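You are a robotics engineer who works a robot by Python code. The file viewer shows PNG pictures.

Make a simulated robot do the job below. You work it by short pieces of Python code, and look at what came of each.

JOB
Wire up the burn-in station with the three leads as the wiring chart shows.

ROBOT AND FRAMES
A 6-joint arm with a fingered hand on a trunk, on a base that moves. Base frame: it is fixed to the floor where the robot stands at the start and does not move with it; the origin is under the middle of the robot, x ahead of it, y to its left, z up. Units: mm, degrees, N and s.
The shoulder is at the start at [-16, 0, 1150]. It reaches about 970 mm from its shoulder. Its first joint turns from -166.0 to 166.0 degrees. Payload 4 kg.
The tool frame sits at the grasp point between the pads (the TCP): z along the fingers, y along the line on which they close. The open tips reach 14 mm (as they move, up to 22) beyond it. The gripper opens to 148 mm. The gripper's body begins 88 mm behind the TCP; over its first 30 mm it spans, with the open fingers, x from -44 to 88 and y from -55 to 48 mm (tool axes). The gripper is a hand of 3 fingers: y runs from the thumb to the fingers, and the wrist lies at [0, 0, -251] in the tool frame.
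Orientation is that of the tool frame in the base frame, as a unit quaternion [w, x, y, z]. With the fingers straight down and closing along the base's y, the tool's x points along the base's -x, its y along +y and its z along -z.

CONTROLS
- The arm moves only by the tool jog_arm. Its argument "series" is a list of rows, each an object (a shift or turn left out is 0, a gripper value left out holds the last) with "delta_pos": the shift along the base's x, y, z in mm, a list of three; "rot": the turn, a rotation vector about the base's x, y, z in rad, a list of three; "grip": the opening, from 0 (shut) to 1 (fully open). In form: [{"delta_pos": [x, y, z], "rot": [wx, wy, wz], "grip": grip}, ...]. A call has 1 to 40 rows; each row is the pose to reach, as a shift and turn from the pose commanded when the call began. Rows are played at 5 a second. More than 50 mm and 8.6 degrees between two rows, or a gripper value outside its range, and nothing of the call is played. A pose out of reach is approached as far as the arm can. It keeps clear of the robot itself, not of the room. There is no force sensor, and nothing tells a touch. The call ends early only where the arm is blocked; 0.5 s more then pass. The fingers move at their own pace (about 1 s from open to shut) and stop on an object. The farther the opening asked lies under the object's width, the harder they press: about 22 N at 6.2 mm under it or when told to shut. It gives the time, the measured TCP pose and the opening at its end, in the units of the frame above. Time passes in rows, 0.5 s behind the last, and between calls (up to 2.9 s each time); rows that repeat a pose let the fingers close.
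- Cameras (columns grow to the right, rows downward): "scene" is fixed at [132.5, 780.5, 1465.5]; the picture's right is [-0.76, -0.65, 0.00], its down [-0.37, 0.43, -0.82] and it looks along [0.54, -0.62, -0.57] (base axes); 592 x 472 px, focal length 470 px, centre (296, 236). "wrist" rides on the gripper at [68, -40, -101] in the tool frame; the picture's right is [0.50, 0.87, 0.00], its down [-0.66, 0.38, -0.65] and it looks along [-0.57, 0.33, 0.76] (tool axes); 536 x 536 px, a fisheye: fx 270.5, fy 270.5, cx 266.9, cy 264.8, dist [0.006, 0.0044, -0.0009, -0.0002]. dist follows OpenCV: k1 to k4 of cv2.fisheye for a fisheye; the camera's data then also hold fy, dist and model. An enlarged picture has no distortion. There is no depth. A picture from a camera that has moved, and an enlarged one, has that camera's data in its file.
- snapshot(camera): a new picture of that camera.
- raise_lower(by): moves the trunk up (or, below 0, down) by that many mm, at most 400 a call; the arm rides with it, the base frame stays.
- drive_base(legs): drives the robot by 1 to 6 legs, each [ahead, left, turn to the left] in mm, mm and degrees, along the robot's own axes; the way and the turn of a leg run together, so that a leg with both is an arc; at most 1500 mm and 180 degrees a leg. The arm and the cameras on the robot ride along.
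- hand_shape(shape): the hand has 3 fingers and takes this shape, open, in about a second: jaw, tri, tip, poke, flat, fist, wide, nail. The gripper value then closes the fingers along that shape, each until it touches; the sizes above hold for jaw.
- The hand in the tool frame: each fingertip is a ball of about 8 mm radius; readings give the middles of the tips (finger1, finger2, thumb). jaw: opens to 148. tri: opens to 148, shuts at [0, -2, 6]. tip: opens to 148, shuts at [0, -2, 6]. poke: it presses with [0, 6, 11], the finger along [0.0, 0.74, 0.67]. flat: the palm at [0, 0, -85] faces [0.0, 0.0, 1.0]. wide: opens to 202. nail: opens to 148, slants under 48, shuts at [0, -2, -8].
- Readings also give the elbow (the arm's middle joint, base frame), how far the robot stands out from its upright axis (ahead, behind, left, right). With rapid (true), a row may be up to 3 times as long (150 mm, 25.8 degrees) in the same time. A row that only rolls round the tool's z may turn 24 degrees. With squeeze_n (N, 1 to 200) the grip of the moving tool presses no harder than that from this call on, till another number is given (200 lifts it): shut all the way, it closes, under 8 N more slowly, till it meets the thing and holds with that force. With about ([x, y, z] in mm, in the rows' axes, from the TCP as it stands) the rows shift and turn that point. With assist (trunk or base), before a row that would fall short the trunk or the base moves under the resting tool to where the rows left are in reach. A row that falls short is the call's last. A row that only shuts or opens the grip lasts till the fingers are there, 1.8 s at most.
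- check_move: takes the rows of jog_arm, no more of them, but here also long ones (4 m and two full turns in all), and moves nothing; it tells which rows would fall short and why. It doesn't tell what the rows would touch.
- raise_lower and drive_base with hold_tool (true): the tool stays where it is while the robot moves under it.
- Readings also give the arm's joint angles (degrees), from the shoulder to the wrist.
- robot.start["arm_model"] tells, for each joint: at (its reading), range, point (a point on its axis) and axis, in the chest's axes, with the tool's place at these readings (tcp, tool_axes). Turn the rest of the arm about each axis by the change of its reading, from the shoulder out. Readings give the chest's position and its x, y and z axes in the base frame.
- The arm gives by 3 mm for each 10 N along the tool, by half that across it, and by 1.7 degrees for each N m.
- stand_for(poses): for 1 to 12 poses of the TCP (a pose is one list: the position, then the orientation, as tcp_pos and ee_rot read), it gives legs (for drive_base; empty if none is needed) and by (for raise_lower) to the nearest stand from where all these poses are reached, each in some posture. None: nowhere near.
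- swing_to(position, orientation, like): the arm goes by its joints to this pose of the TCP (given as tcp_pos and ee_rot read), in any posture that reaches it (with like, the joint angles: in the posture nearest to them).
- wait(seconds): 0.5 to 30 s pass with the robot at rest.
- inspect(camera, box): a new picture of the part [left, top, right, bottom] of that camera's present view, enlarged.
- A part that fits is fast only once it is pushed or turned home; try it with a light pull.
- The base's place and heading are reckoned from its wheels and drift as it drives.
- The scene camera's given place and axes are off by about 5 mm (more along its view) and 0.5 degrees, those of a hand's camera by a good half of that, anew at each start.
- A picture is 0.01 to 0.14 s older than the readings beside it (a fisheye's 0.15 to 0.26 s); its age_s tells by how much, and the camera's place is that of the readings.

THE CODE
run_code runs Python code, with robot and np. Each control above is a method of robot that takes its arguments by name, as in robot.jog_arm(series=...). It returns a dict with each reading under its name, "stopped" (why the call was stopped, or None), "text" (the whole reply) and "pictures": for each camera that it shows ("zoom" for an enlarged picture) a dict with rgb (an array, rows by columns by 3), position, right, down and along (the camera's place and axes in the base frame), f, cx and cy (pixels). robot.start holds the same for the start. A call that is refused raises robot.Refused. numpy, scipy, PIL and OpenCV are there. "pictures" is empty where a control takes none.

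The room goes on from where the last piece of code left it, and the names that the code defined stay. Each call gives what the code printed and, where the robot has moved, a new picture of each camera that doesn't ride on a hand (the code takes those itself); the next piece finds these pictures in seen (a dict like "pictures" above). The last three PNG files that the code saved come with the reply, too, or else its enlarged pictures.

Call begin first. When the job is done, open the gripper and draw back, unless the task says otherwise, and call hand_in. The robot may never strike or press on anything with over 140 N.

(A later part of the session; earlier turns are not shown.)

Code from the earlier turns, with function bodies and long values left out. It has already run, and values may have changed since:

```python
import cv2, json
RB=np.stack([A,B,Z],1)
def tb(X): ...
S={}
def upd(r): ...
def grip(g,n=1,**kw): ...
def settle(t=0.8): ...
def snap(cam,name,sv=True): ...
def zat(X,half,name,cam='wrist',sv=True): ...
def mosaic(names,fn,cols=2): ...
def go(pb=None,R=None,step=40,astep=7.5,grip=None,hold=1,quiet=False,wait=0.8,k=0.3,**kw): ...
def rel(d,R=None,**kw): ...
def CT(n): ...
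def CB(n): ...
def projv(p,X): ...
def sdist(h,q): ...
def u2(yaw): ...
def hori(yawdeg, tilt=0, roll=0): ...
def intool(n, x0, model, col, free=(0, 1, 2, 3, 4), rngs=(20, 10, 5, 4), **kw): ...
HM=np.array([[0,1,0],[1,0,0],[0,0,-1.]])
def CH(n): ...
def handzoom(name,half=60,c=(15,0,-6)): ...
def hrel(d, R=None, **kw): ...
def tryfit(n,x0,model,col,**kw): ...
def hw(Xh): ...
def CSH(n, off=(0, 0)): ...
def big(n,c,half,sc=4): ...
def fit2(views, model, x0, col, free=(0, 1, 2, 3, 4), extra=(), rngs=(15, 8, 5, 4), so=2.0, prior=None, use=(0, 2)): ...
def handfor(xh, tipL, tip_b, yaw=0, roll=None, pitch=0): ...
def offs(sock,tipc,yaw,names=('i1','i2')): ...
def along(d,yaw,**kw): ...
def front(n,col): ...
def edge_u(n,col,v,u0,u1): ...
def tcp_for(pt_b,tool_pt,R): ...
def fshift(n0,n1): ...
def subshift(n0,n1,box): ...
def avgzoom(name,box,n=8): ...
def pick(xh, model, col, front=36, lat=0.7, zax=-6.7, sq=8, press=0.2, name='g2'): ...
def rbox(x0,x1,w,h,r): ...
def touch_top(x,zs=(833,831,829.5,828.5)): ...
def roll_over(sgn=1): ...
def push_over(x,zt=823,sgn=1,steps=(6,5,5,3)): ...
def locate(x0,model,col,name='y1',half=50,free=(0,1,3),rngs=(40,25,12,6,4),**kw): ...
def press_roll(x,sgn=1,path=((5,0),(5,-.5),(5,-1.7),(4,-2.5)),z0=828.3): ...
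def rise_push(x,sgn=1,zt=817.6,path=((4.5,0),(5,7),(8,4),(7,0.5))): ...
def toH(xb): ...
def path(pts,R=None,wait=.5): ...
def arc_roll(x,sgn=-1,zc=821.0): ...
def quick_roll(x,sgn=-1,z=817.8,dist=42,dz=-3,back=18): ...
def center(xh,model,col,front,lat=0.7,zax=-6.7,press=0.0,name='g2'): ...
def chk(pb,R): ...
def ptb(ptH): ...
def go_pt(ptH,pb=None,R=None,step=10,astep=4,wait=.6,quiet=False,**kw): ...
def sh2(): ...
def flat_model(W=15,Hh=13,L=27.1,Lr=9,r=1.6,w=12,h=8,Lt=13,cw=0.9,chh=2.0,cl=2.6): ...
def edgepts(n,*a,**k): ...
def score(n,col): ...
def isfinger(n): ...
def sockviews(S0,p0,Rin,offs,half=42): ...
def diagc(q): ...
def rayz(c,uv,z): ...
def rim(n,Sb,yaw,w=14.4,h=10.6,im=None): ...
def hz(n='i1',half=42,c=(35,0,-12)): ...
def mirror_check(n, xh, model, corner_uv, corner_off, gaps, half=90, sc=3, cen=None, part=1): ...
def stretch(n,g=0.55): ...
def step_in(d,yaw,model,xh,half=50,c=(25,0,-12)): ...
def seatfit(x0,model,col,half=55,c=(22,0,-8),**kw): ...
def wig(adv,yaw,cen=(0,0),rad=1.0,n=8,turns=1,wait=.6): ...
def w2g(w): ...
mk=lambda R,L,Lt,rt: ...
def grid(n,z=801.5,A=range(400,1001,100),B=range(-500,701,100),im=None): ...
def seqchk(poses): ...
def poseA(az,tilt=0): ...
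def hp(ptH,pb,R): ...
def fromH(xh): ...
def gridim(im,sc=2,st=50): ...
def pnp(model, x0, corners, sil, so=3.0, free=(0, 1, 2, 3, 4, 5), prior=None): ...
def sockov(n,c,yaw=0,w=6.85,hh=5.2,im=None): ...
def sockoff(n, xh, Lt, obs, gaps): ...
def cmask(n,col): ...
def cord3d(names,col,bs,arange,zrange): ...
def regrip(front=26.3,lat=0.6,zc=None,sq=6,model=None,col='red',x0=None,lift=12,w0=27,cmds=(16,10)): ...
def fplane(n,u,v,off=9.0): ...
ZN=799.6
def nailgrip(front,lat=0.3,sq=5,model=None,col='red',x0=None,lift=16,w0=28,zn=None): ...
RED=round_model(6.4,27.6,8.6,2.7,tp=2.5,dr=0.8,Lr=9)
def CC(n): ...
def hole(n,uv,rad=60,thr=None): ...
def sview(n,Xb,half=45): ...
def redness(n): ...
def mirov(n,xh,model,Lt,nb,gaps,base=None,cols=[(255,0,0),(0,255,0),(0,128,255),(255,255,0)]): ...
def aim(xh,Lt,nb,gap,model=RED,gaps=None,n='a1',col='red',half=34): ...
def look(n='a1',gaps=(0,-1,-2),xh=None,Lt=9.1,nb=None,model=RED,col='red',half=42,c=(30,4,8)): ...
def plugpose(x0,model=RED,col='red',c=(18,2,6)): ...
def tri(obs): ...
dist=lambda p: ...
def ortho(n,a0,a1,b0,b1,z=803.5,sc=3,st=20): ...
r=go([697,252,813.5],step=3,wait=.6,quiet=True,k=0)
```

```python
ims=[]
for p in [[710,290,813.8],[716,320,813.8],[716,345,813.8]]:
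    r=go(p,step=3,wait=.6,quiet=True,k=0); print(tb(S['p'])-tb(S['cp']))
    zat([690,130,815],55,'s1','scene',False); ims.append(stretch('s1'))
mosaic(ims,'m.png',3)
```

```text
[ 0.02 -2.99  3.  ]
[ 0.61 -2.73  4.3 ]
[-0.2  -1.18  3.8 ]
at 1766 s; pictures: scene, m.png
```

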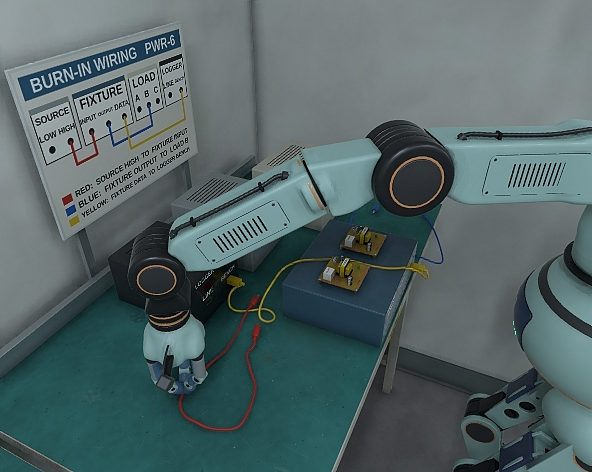

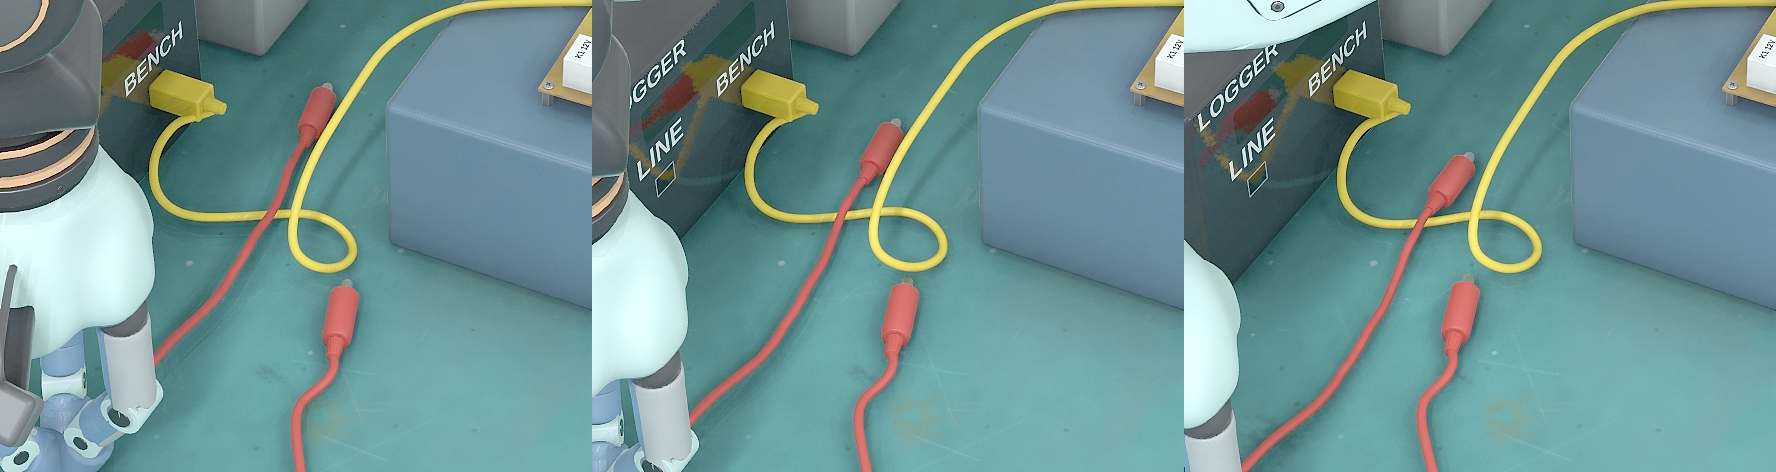

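```python
ims=[]
for p in [[708,362,813.8],[698,378,813.8],[688,394,813.8]]:
    r=go(p,step=3,wait=.6,quiet=True,k=0); print(tb(S['p'])-tb(S['cp']))
    zat([700,150,815],45,'s1','scene',False); ims.append(stretch('s1'))
mosaic(ims,'m.png',3)
```

```text
[ 0.59 -2.69  2.6 ]
[ 1.54 -1.64  3.2 ]
[ 2.16 -3.19  4.4 ]
at 1775 s; pictures: scene, m.png
```

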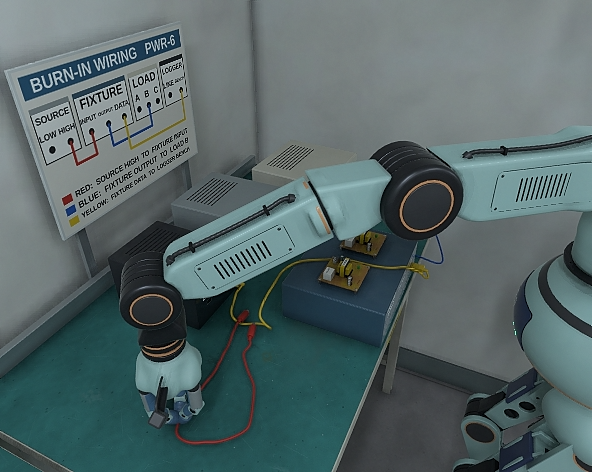

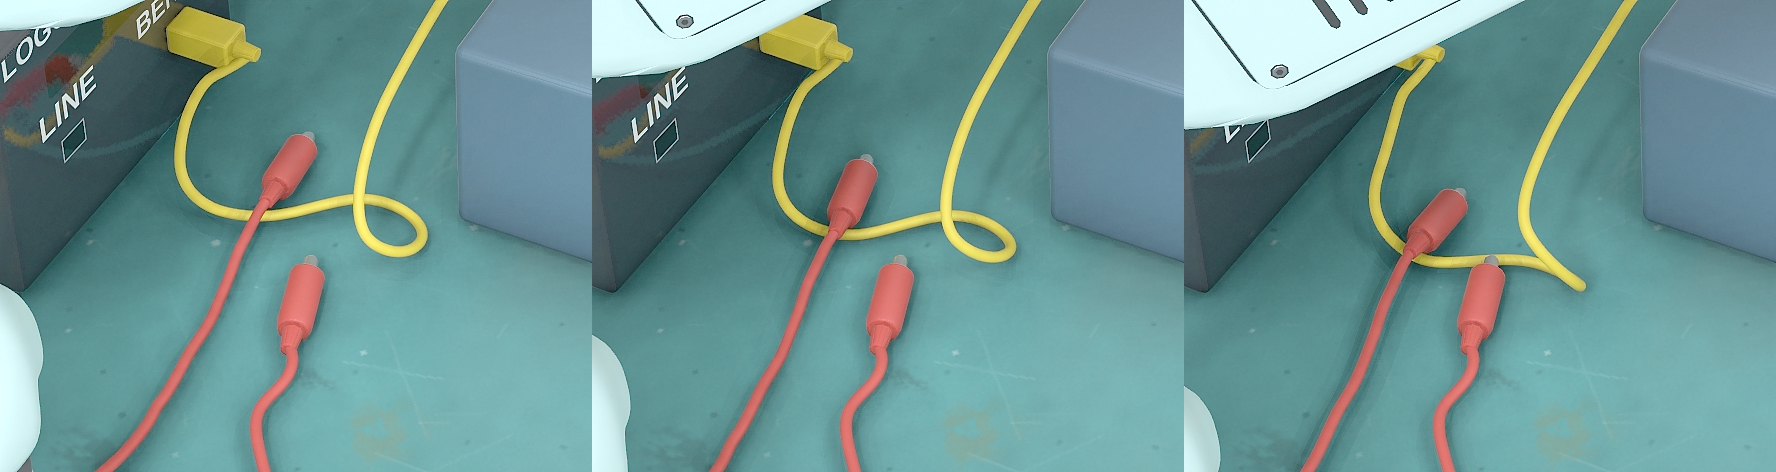

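```python
r=go([690,391,830],step=4,wait=0,quiet=True,k=0); r=go([680,330,930],step=25,wait=0,quiet=True,k=0)
grip(24/148,1)
for i,p in enumerate([[740,120,1000],[650,120,1000]]):
    go(p,hori(0,0),step=30,wait=1.0,quiet=True,k=0); zat([690,220,805],130,'w%d'%(i+1),'wrist',False)
print(cord3d(['w1','w2'],'red',np.arange(170,300,10),(688,730),(800,840)).round(1))
zat([700,170,815],50,'s1','scene',False)
mosaic([ortho('w1',560,780,80,380),ortho('w2',560,780,80,380),gridim(stretch('s1'),1.4)],'m.png',2)
```

```text
[[715.2 170.  809.8]
 [714.9 180.  807.1]
 [712.8 190.  806.4]
 [710.3 200.  803.7]
 [707.2 210.  802.8]
 [704.  220.  803.6]
 [701.5 230.  804.2]
 [700.  240.  805.9]
 [698.2 250.  806.8]
 [697.3 260.  806.5]
 [697.  270.  806.3]
 [696.6 280.  807.9]
 [697.5 290.  810. ]]
at 1785 s; pictures: scene, m.png
```

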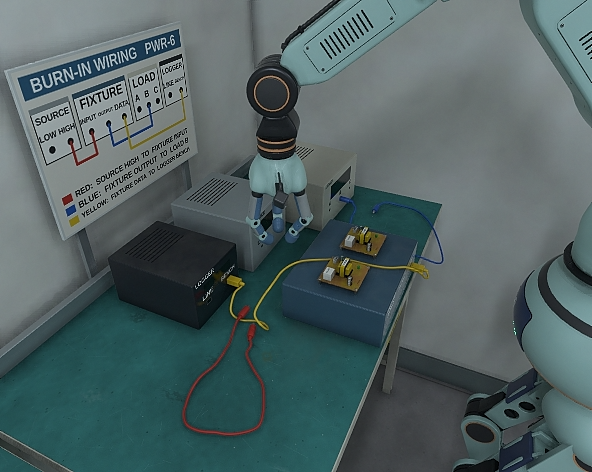

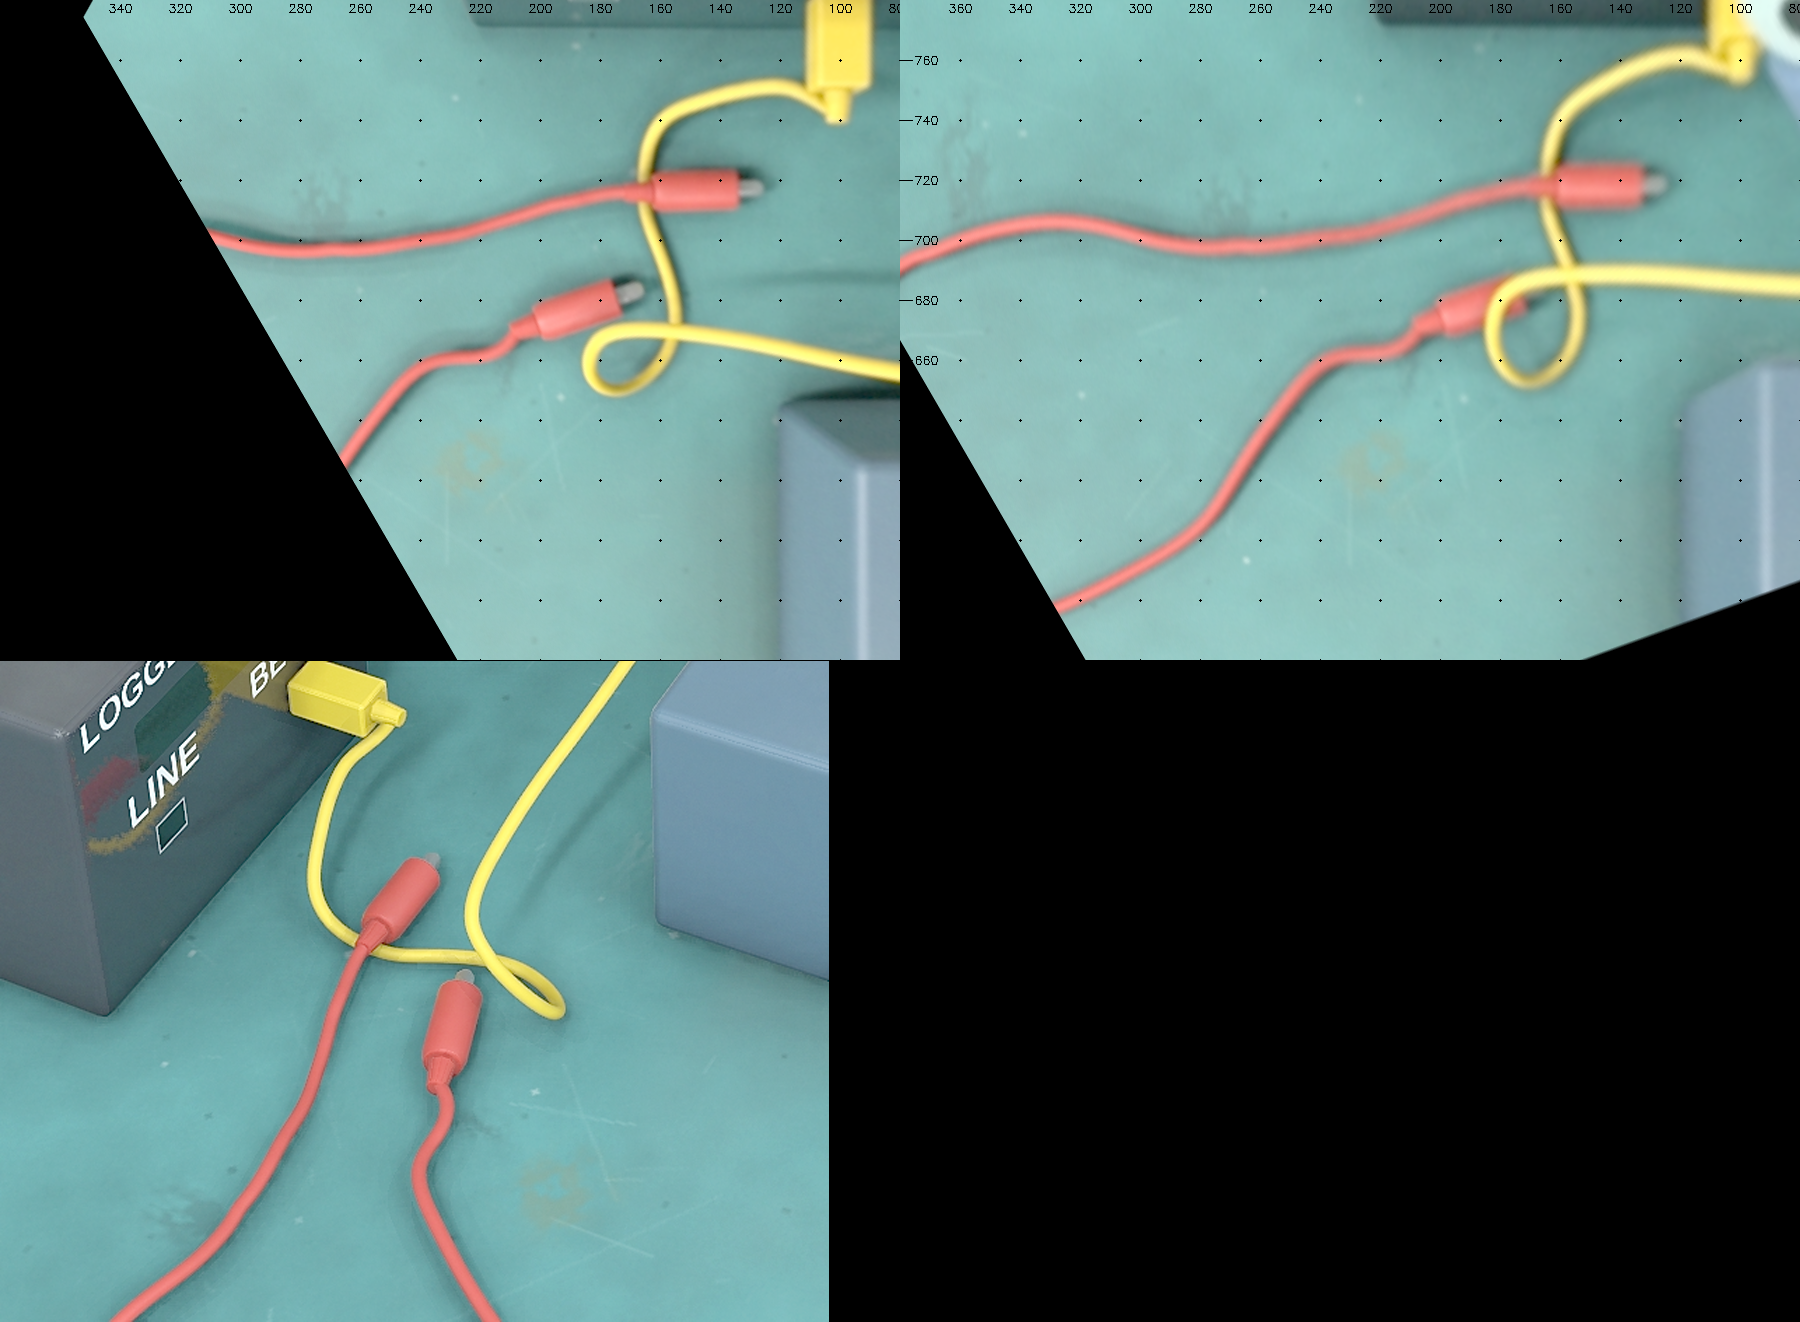

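```python
for i,p in enumerate([[740,250,960],[650,250,960],[700,270,900]]):
    go(p,hori(0,0),step=30,wait=1.0,quiet=True,k=0); zat([695,330,808],110,'w%d'%(i+1),'wrist',False)
cr=cord3d(['w1','w2','w3'],'red',np.arange(260,400,10),(665,730),(800,840)); print(cr.round(1))
mosaic(['w1','w2','w3'],'m.png',3)
```

```text
[[697.2 260.  807. ]
 [696.9 270.  806.6]
 [697.  280.  804.8]
 [697.5 290.  807.8]
 [699.7 300.  809.6]
 [702.3 310.  810.1]
 [704.1 320.  808. ]
 [704.7 330.  806.9]
 [704.3 340.  803.2]
 [702.3 350.  803.8]
 [699.4 360.  803.1]
 [695.4 370.  803.6]
 [691.2 380.  803.2]
 [682.4 390.  806. ]]
at 1792 s; pictures: scene, m.png
```

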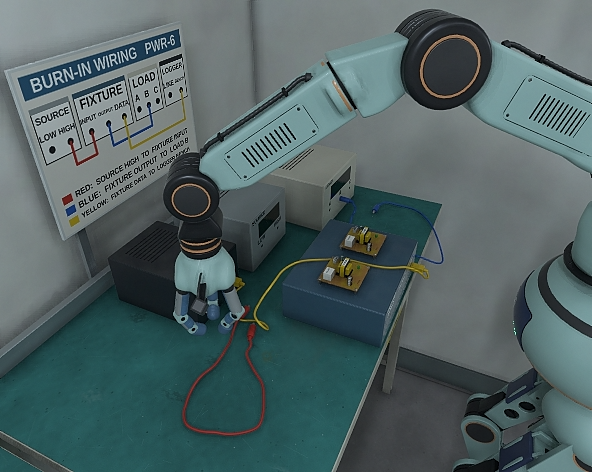

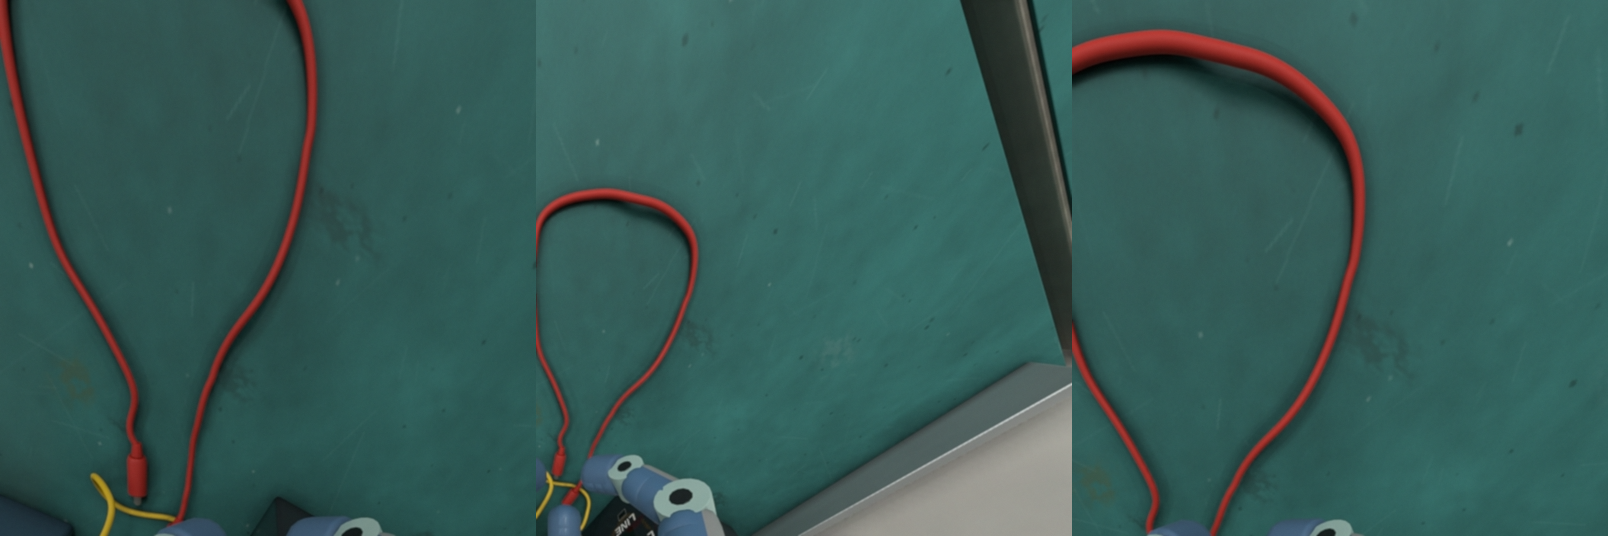

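```python
grip(24/148,1,squeeze_n=8); Rr=hori(-13,0)
for z in [850,822,814.5]:
    r=go([703.5,304,z],Rr,step=15 if z>840 else 5,wait=.5,quiet=True,k=0); print(z,tb(S['p'])-tb(S['cp']))
hz('a0',70,(0,0,-8))
r=grip(0,2,squeeze_n=8); r=settle(.6); print(r['width'],r['fingertips'],tb(S['p'])-tb(S['cp'])); hz('a1',70,(0,0,-8))
r=rel([0,-3,25],step=4,wait=.8,quiet=True); print(r['width'],r['fingertips']); hz('a2',70,(0,0,-8)); zat(ptb([0,0,-5]),30,'s1','scene',False)
mosaic([stretch(n) for n in ['a0','a1','a2','s1']],'m.png',2)
```

```text
850 [-0.2  -1.23 -1.  ]
822 [ 1.3   0.01 -0.6 ]
814.5 [ 0.78 -0.36  0.1 ]
0.1 [[9.0, 5.1, 7.9], [-10.4, 5.3, 7.7], [-0.2, -8.7, 7.3]] [ 1.77 -0.54  1.9 ]
0.1 [[7.8, 6.0, 7.7], [-9.3, 6.1, 6.4], [-0.5, -6.1, 8.2]]
at 1802 s; pictures: scene, m.png
```

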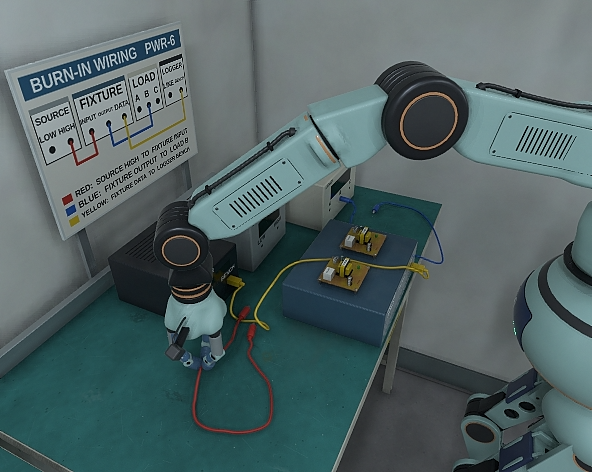

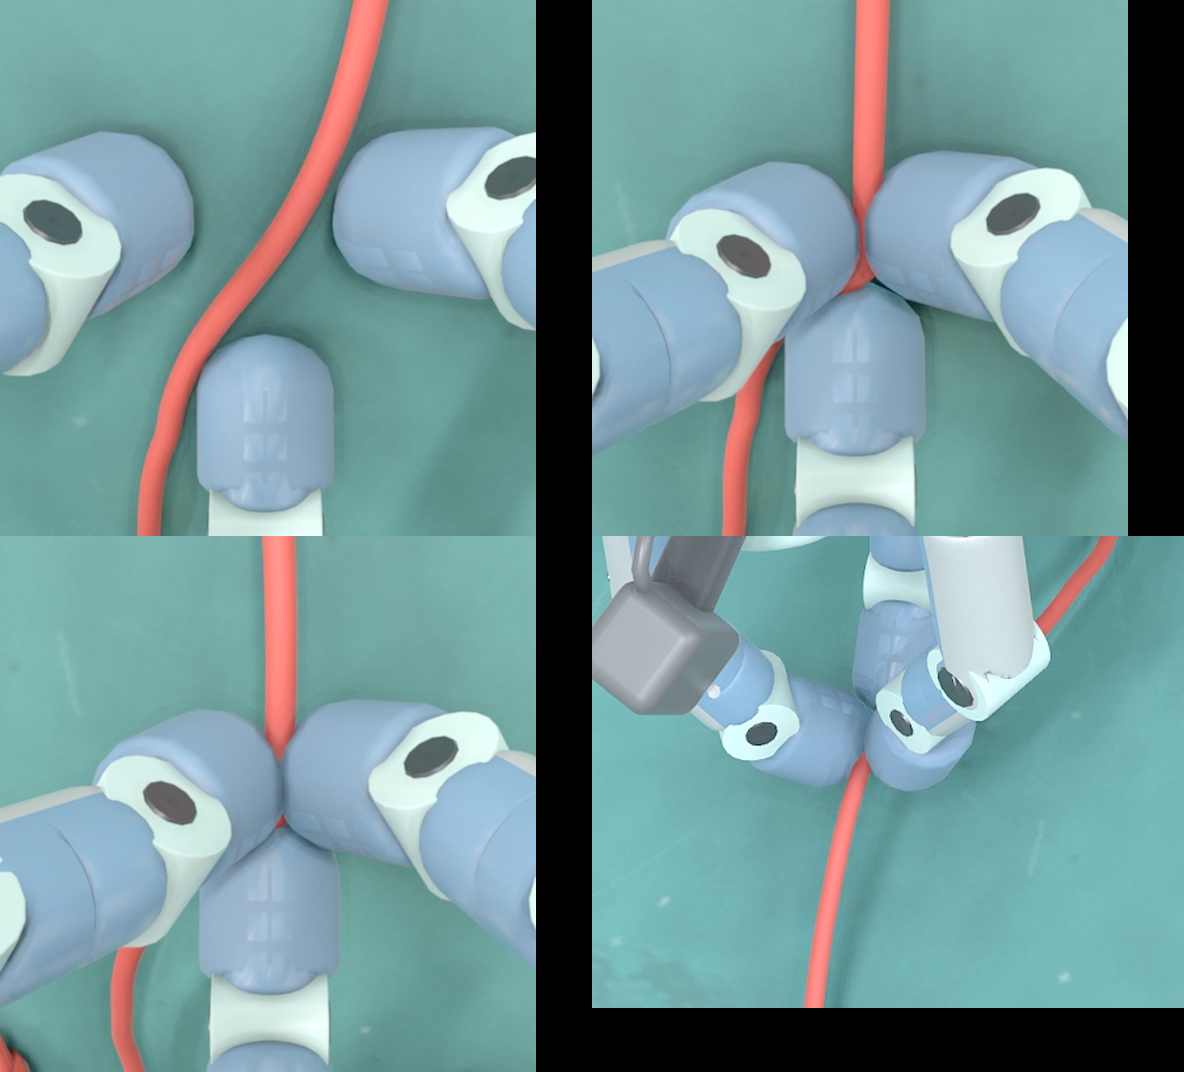

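```python
ims=[]
for p in [[706,270,895],[712,225,935],[714,195,960],[714,192,1000]]:
    r=go(p,step=8,wait=.7,quiet=True,k=0); print(tb(S['p'])-tb(S['cp']),r['width'])
    zat([700,210,870],85,'s1','scene',False); ims.append(stretch('s1'))
mosaic(ims,'m.png',2)
```

```text
[-0.59 -0.5  -1.4 ] 0.1
[-0.88 -0.52  0.  ] 0.1
[ 0.09 -0.81 -0.9 ] 0.1
[-1.1  -1.94 -1.4 ] 0.1
at 1812 s; pictures: scene, m.png
```

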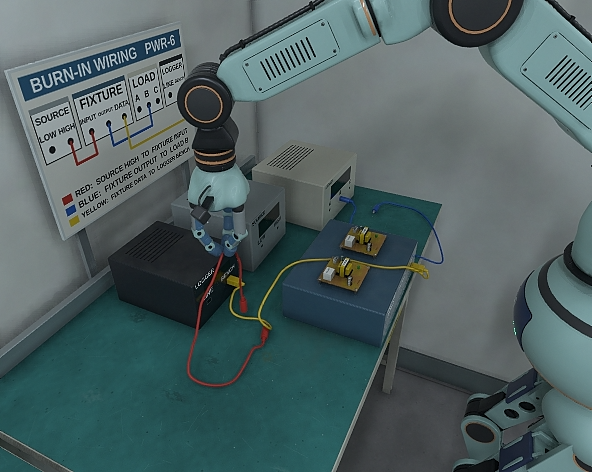

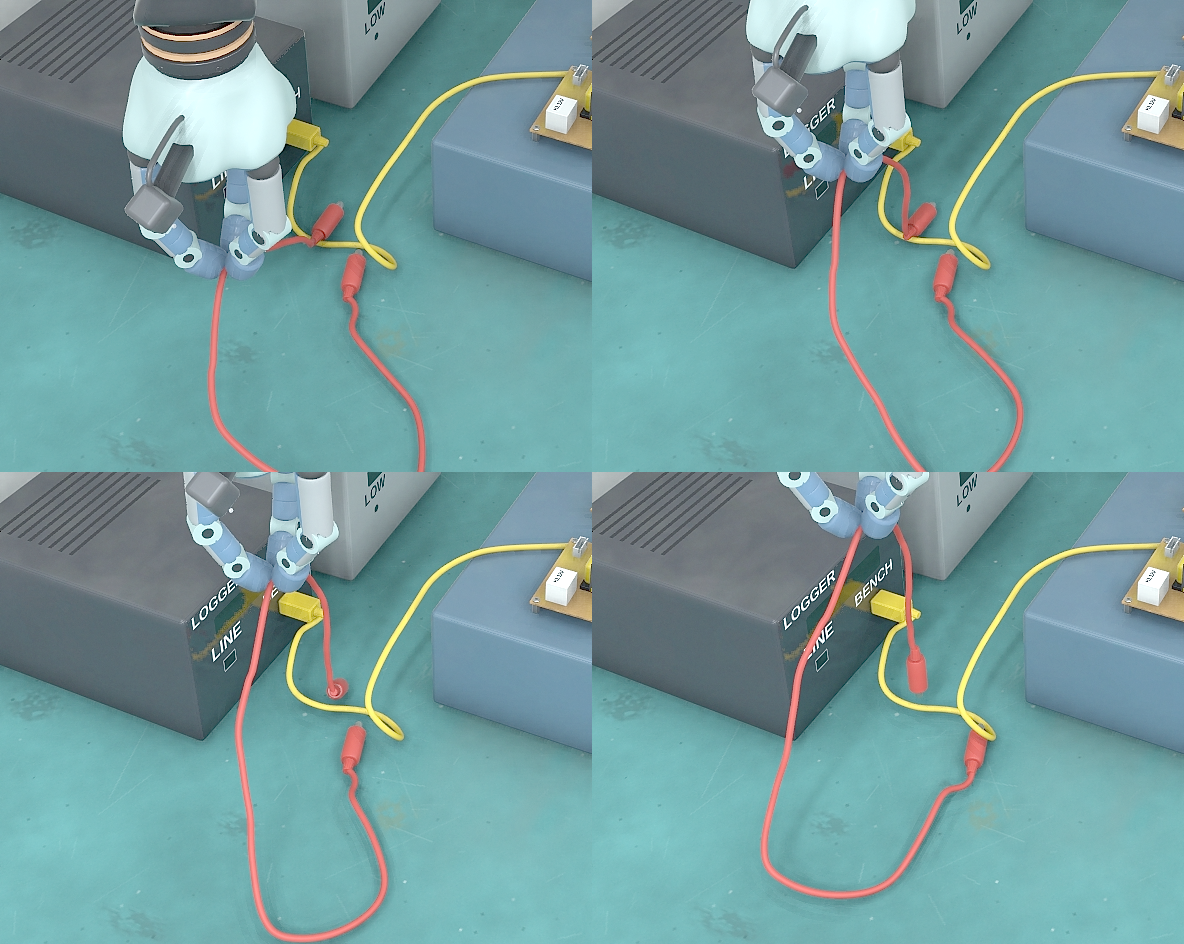

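```python
ims=[]
for p,h in [([712,275,1000],0),([700,290,965],10),([680,320,925],15),([650,362,870],20),([632,385,830],25)]:
    r=go(p,hori(h,0),step=8,astep=3,wait=.8,quiet=True,k=0); print(tb(S['p'])-tb(S['cp']),r['width'])
    zat([680,280,850],100,'s1','scene',False); ims.append(stretch('s1'))
snap('wrist','wr',False); ims.append(stretch('wr'))
mosaic(ims,'m.png',3)
```

```text
[-0.64 -1.07 -0.3 ] 0.1
[ 0.49 -0.67 -0.1 ] 0.1
[ 0.67 -0.75 -0.1 ] 0.1
[ 0.24 -0.11 -1.4 ] 0.1
[-0.74 -0.4   0.7 ] 0.1
at 1827 s; pictures: scene, m.png
```

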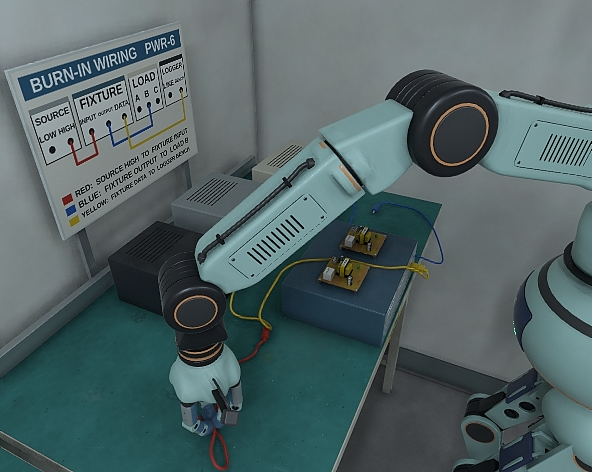

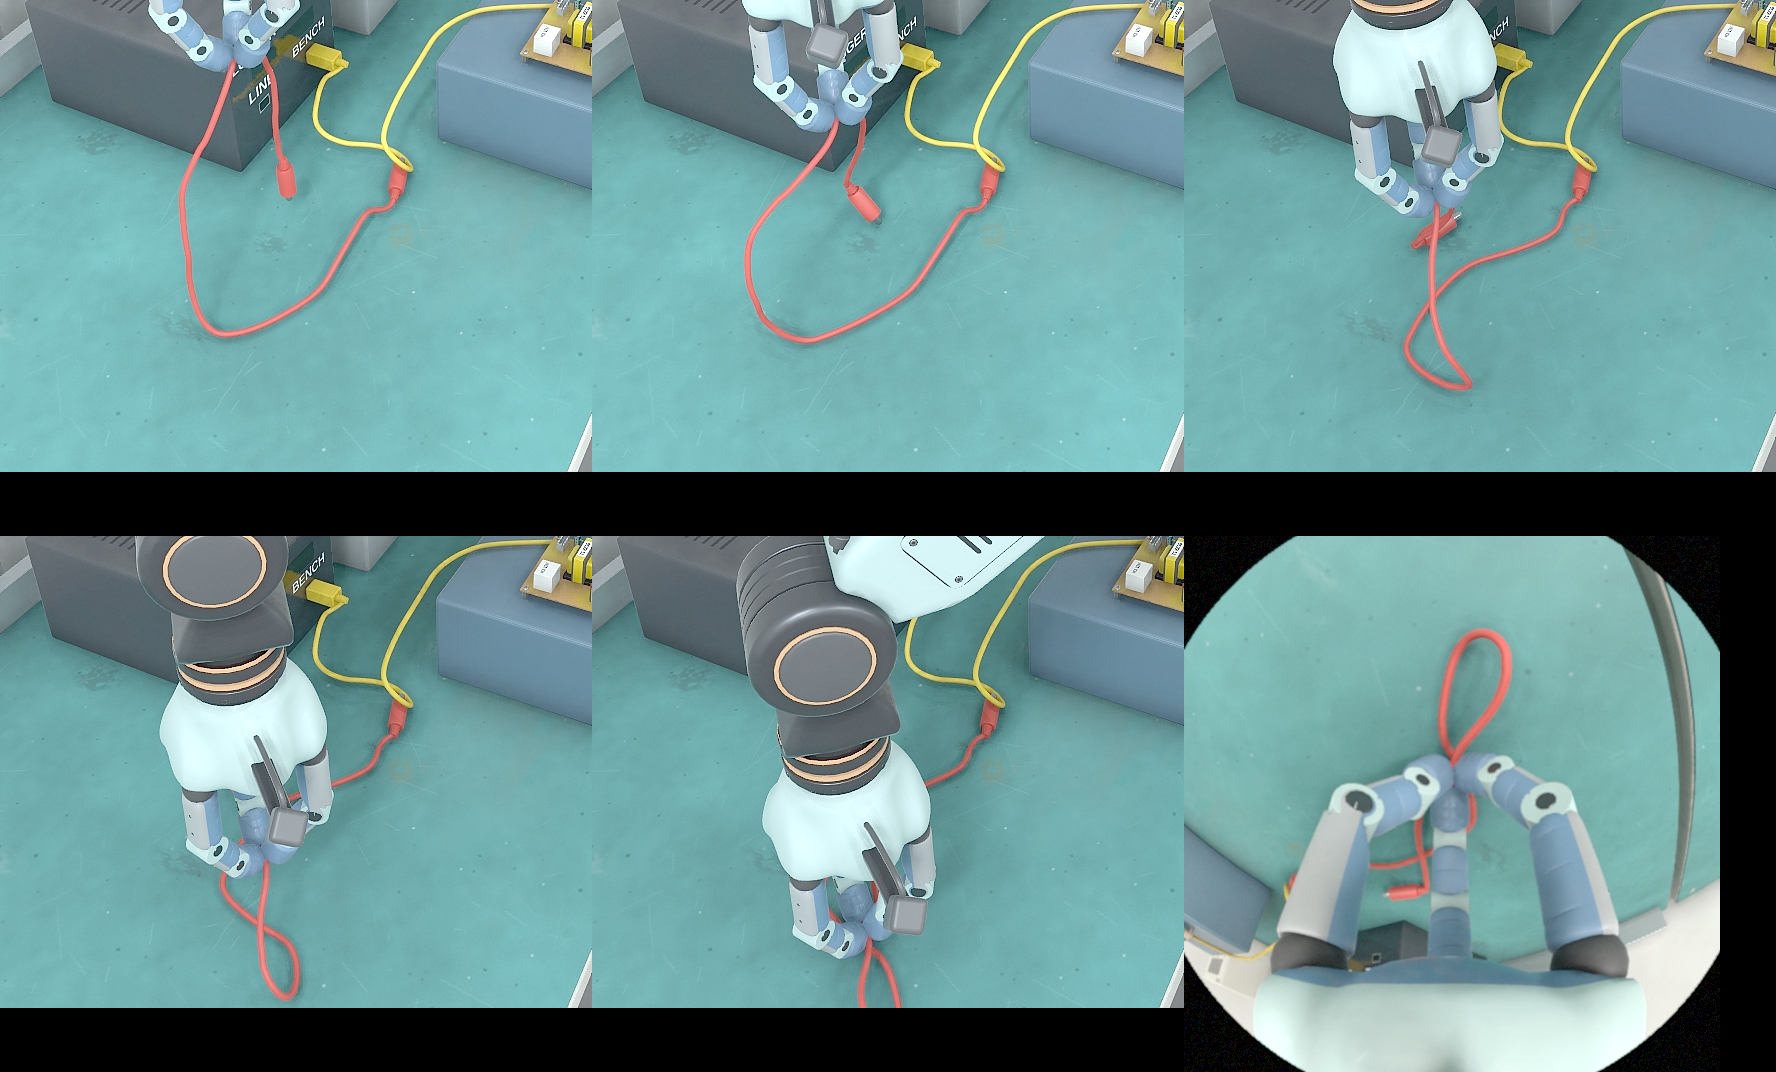

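```python
ims=[]
for p,h in [([660,345,910],20),([680,300,985],10),([600,260,985],0),([590,280,955],-5),([565,335,890],-10),([540,400,850],-10),([525,435,828],-10)]:
    r=go(p,hori(h,0),step=8,astep=3,wait=.6,quiet=True,k=0); print(tb(S['p'])-tb(S['cp']),r['width'])
    if p[0]<=600: zat([610,300,850],110,'s1','scene',False); ims.append(stretch('s1'))
snap('wrist','wr',False); ims.append(stretch('wr'))
mosaic(ims,'m.png',3)
```

```text
[ 0.39  0.77 -1.3 ] 0.1
[-0.12 -0.91 -0.5 ] 0.1
[-0.42 -1.14  0.  ] 0.1
[ 0.23 -0.04  0.3 ] 0.1
[ 0.43 -0.39 -1.2 ] 0.1
[ 1.25 -1.35 -1.2 ] 0.1
[-0.01 -1.62 -0.5 ] 0.1
at 1848 s; pictures: scene, m.png
```

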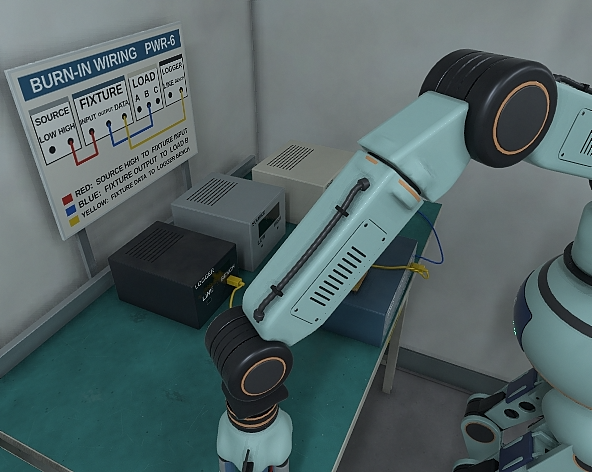

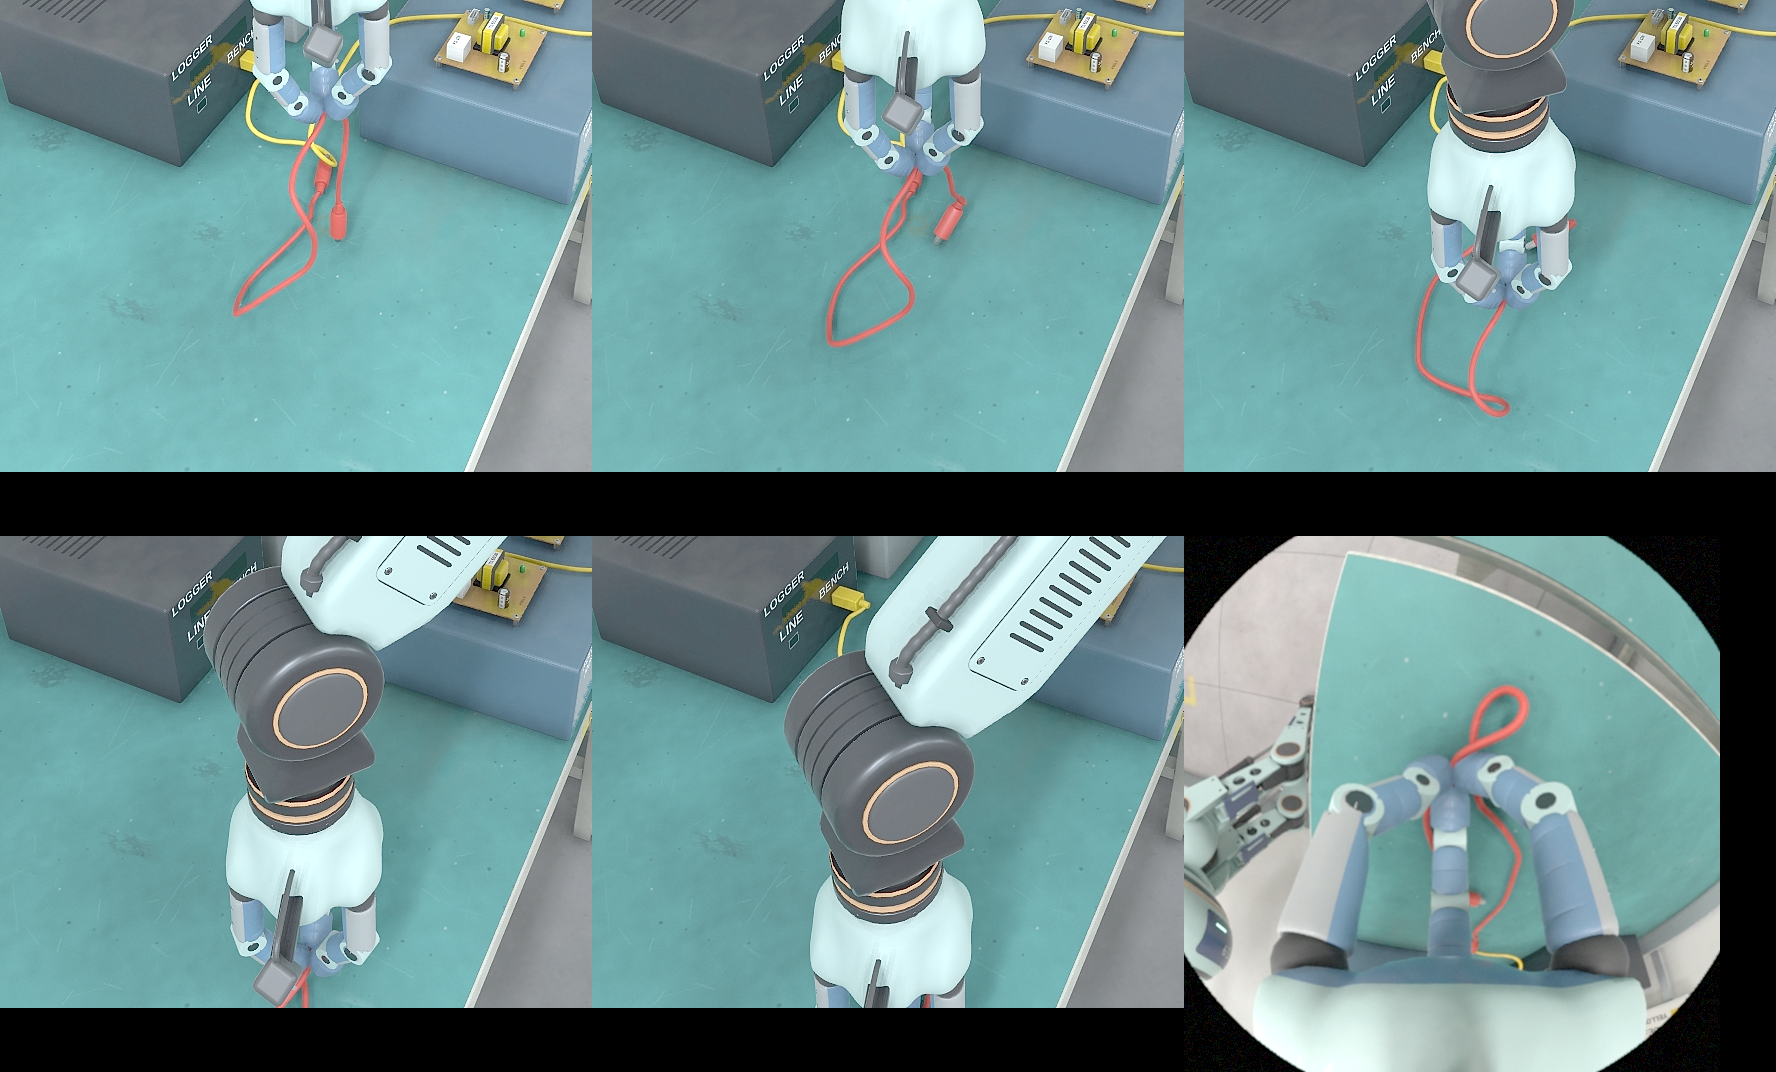

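```python
grip(26/148,2); settle(.8)
r=rel([0,0,40],step=8,wait=0,quiet=True)
go([640,200,1030],hori(0,0),step=25,wait=1.0,quiet=True,k=0)
zat([600,300,805],150,'w1','wrist',False); snap('scene','sc',False)
mosaic([ortho('w1',450,760,120,510,sc=2.5)],'m.png',1)
```

```text
at 1856 s; pictures: scene, m.png
```

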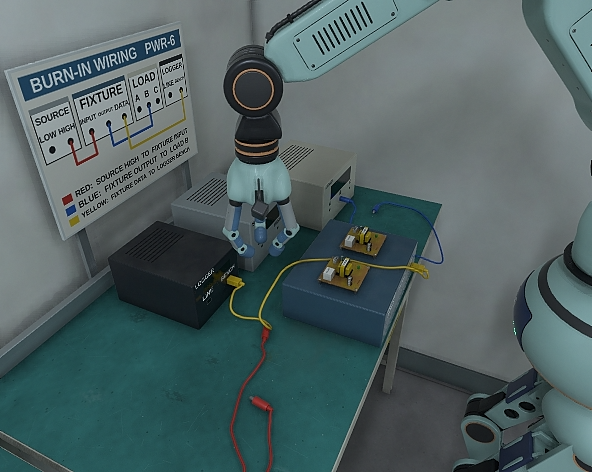

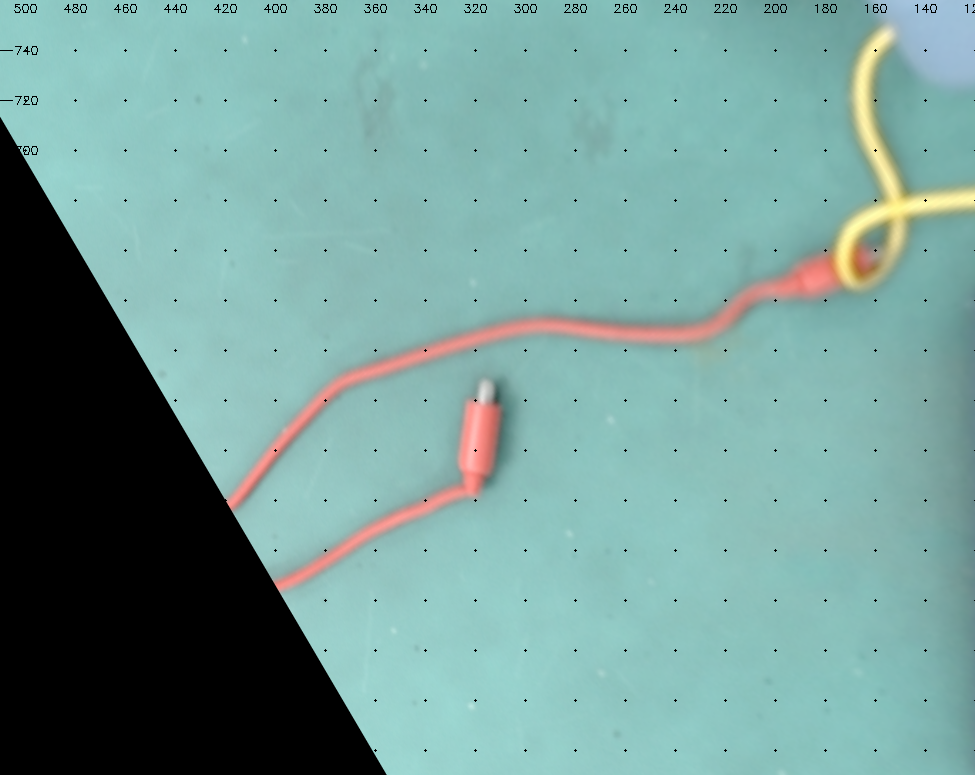

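```python
go([616,350,900],hori(15,0),step=30,wait=0,quiet=True,k=0); grip(0,2,squeeze_n=10)
r=go([616.5,350,824],step=15,wait=.5,quiet=True,k=0); hz('a0',90,(0,0,-18))
r=go([616.5,350,814],step=2,wait=.6,quiet=True,k=0); print(tb(S['p'])-tb(S['cp']))
r=go([635,415,814],step=3,wait=.6,quiet=True,k=0); print(tb(S['p'])-tb(S['cp']))
r=rel([0,0,40],step=8,wait=0,quiet=True); grip(26/148,1)
go([640,200,1030],hori(0,0),step=25,wait=1.0,quiet=True,k=0)
zat([600,300,805],170,'w1','wrist',False)
mosaic([ortho('w1',450,760,120,510,sc=2.5),stretch('a0')],'m.png',2)
```

```text
[ 0.09 -1.35  2.7 ]
[ 0.3  -2.53  2.  ]
at 1876 s; pictures: scene, m.png
```

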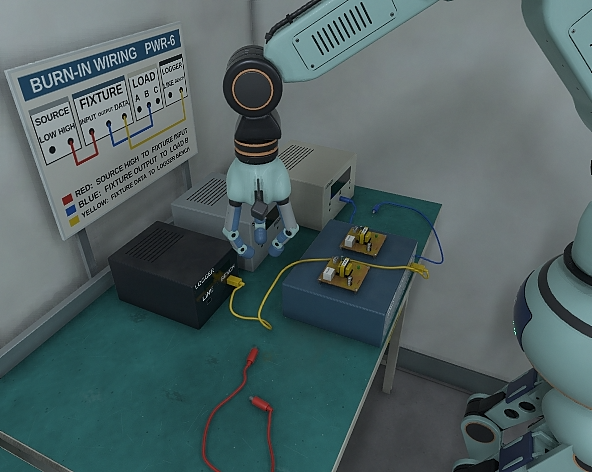

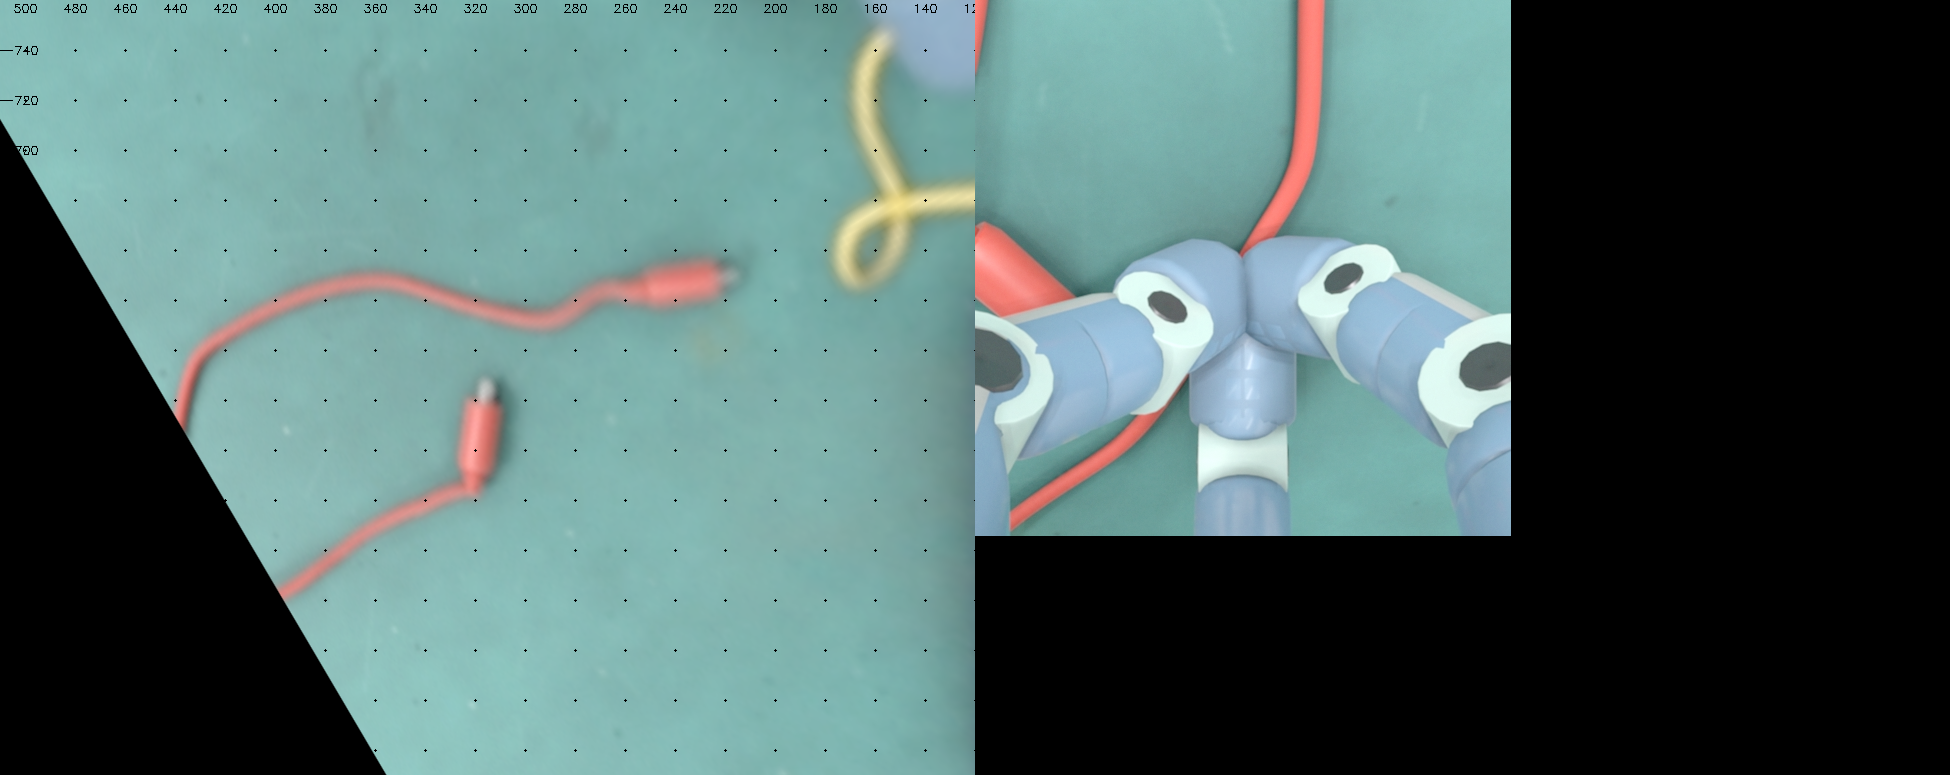

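```python
go([647,232,900],hori(8,0),step=25,wait=0,quiet=True,k=0)
upd(robot.hand_shape(shape='nail')); grip(28/148,2,squeeze_n=5)
go([647,236,828],step=15,wait=.8,quiet=True,k=0)
hz('w1',70,(0,0,-20))
x,m,ims=tryfit('w1',toH(np.r_[649,223,807.9,np.radians(-82),0,0]),RED,'red',free=(0,1,2,3),rngs=(40,20,10,5,4)); xb=fromH(x); print(xb[:3],np.degrees(xb[3]))
hd=np.degrees(xb[3]); dv=np.array([np.cos(xb[3]),np.sin(xb[3]),0]); cen=xb[:3]-13.5*dv
Rg=hori(hd+90); pg=cen+RB.T@Rg@HM@[4,0,0]; pg[2]=ZN
go(np.r_[pg[:2],812],Rg,step=5,wait=0,quiet=True,k=0); go(pg,Rg,step=3,wait=.6,quiet=True,k=0); print(tb(S['p'])-tb(S['cp']))
hz('a0',70,(0,0,8)); r=grip(0,2,squeeze_n=5); r=settle(.8); print(r['width'],r['fingertips']); hz('a1',70,(0,0,8))
mosaic(ims+[stretch('a0'),stretch('a1')],'m.png',3)
```

```text
fit pos [  1.48 -10.88 -20.02] ypr [-88.38   0.     0.  ] m [] n [103] mad 0.38 sd [0.12 0.2  0.33 0.15]
[649.98 225.43 807.98] -80.37841962800118
[-0.57 -0.41  0.1 ]
17.1 [[12.3, 8.3, -8.1], [-11.1, 6.5, -9.0], [-0.5, -16.9, -9.3]]
at 1888 s; pictures: scene, m.png
```

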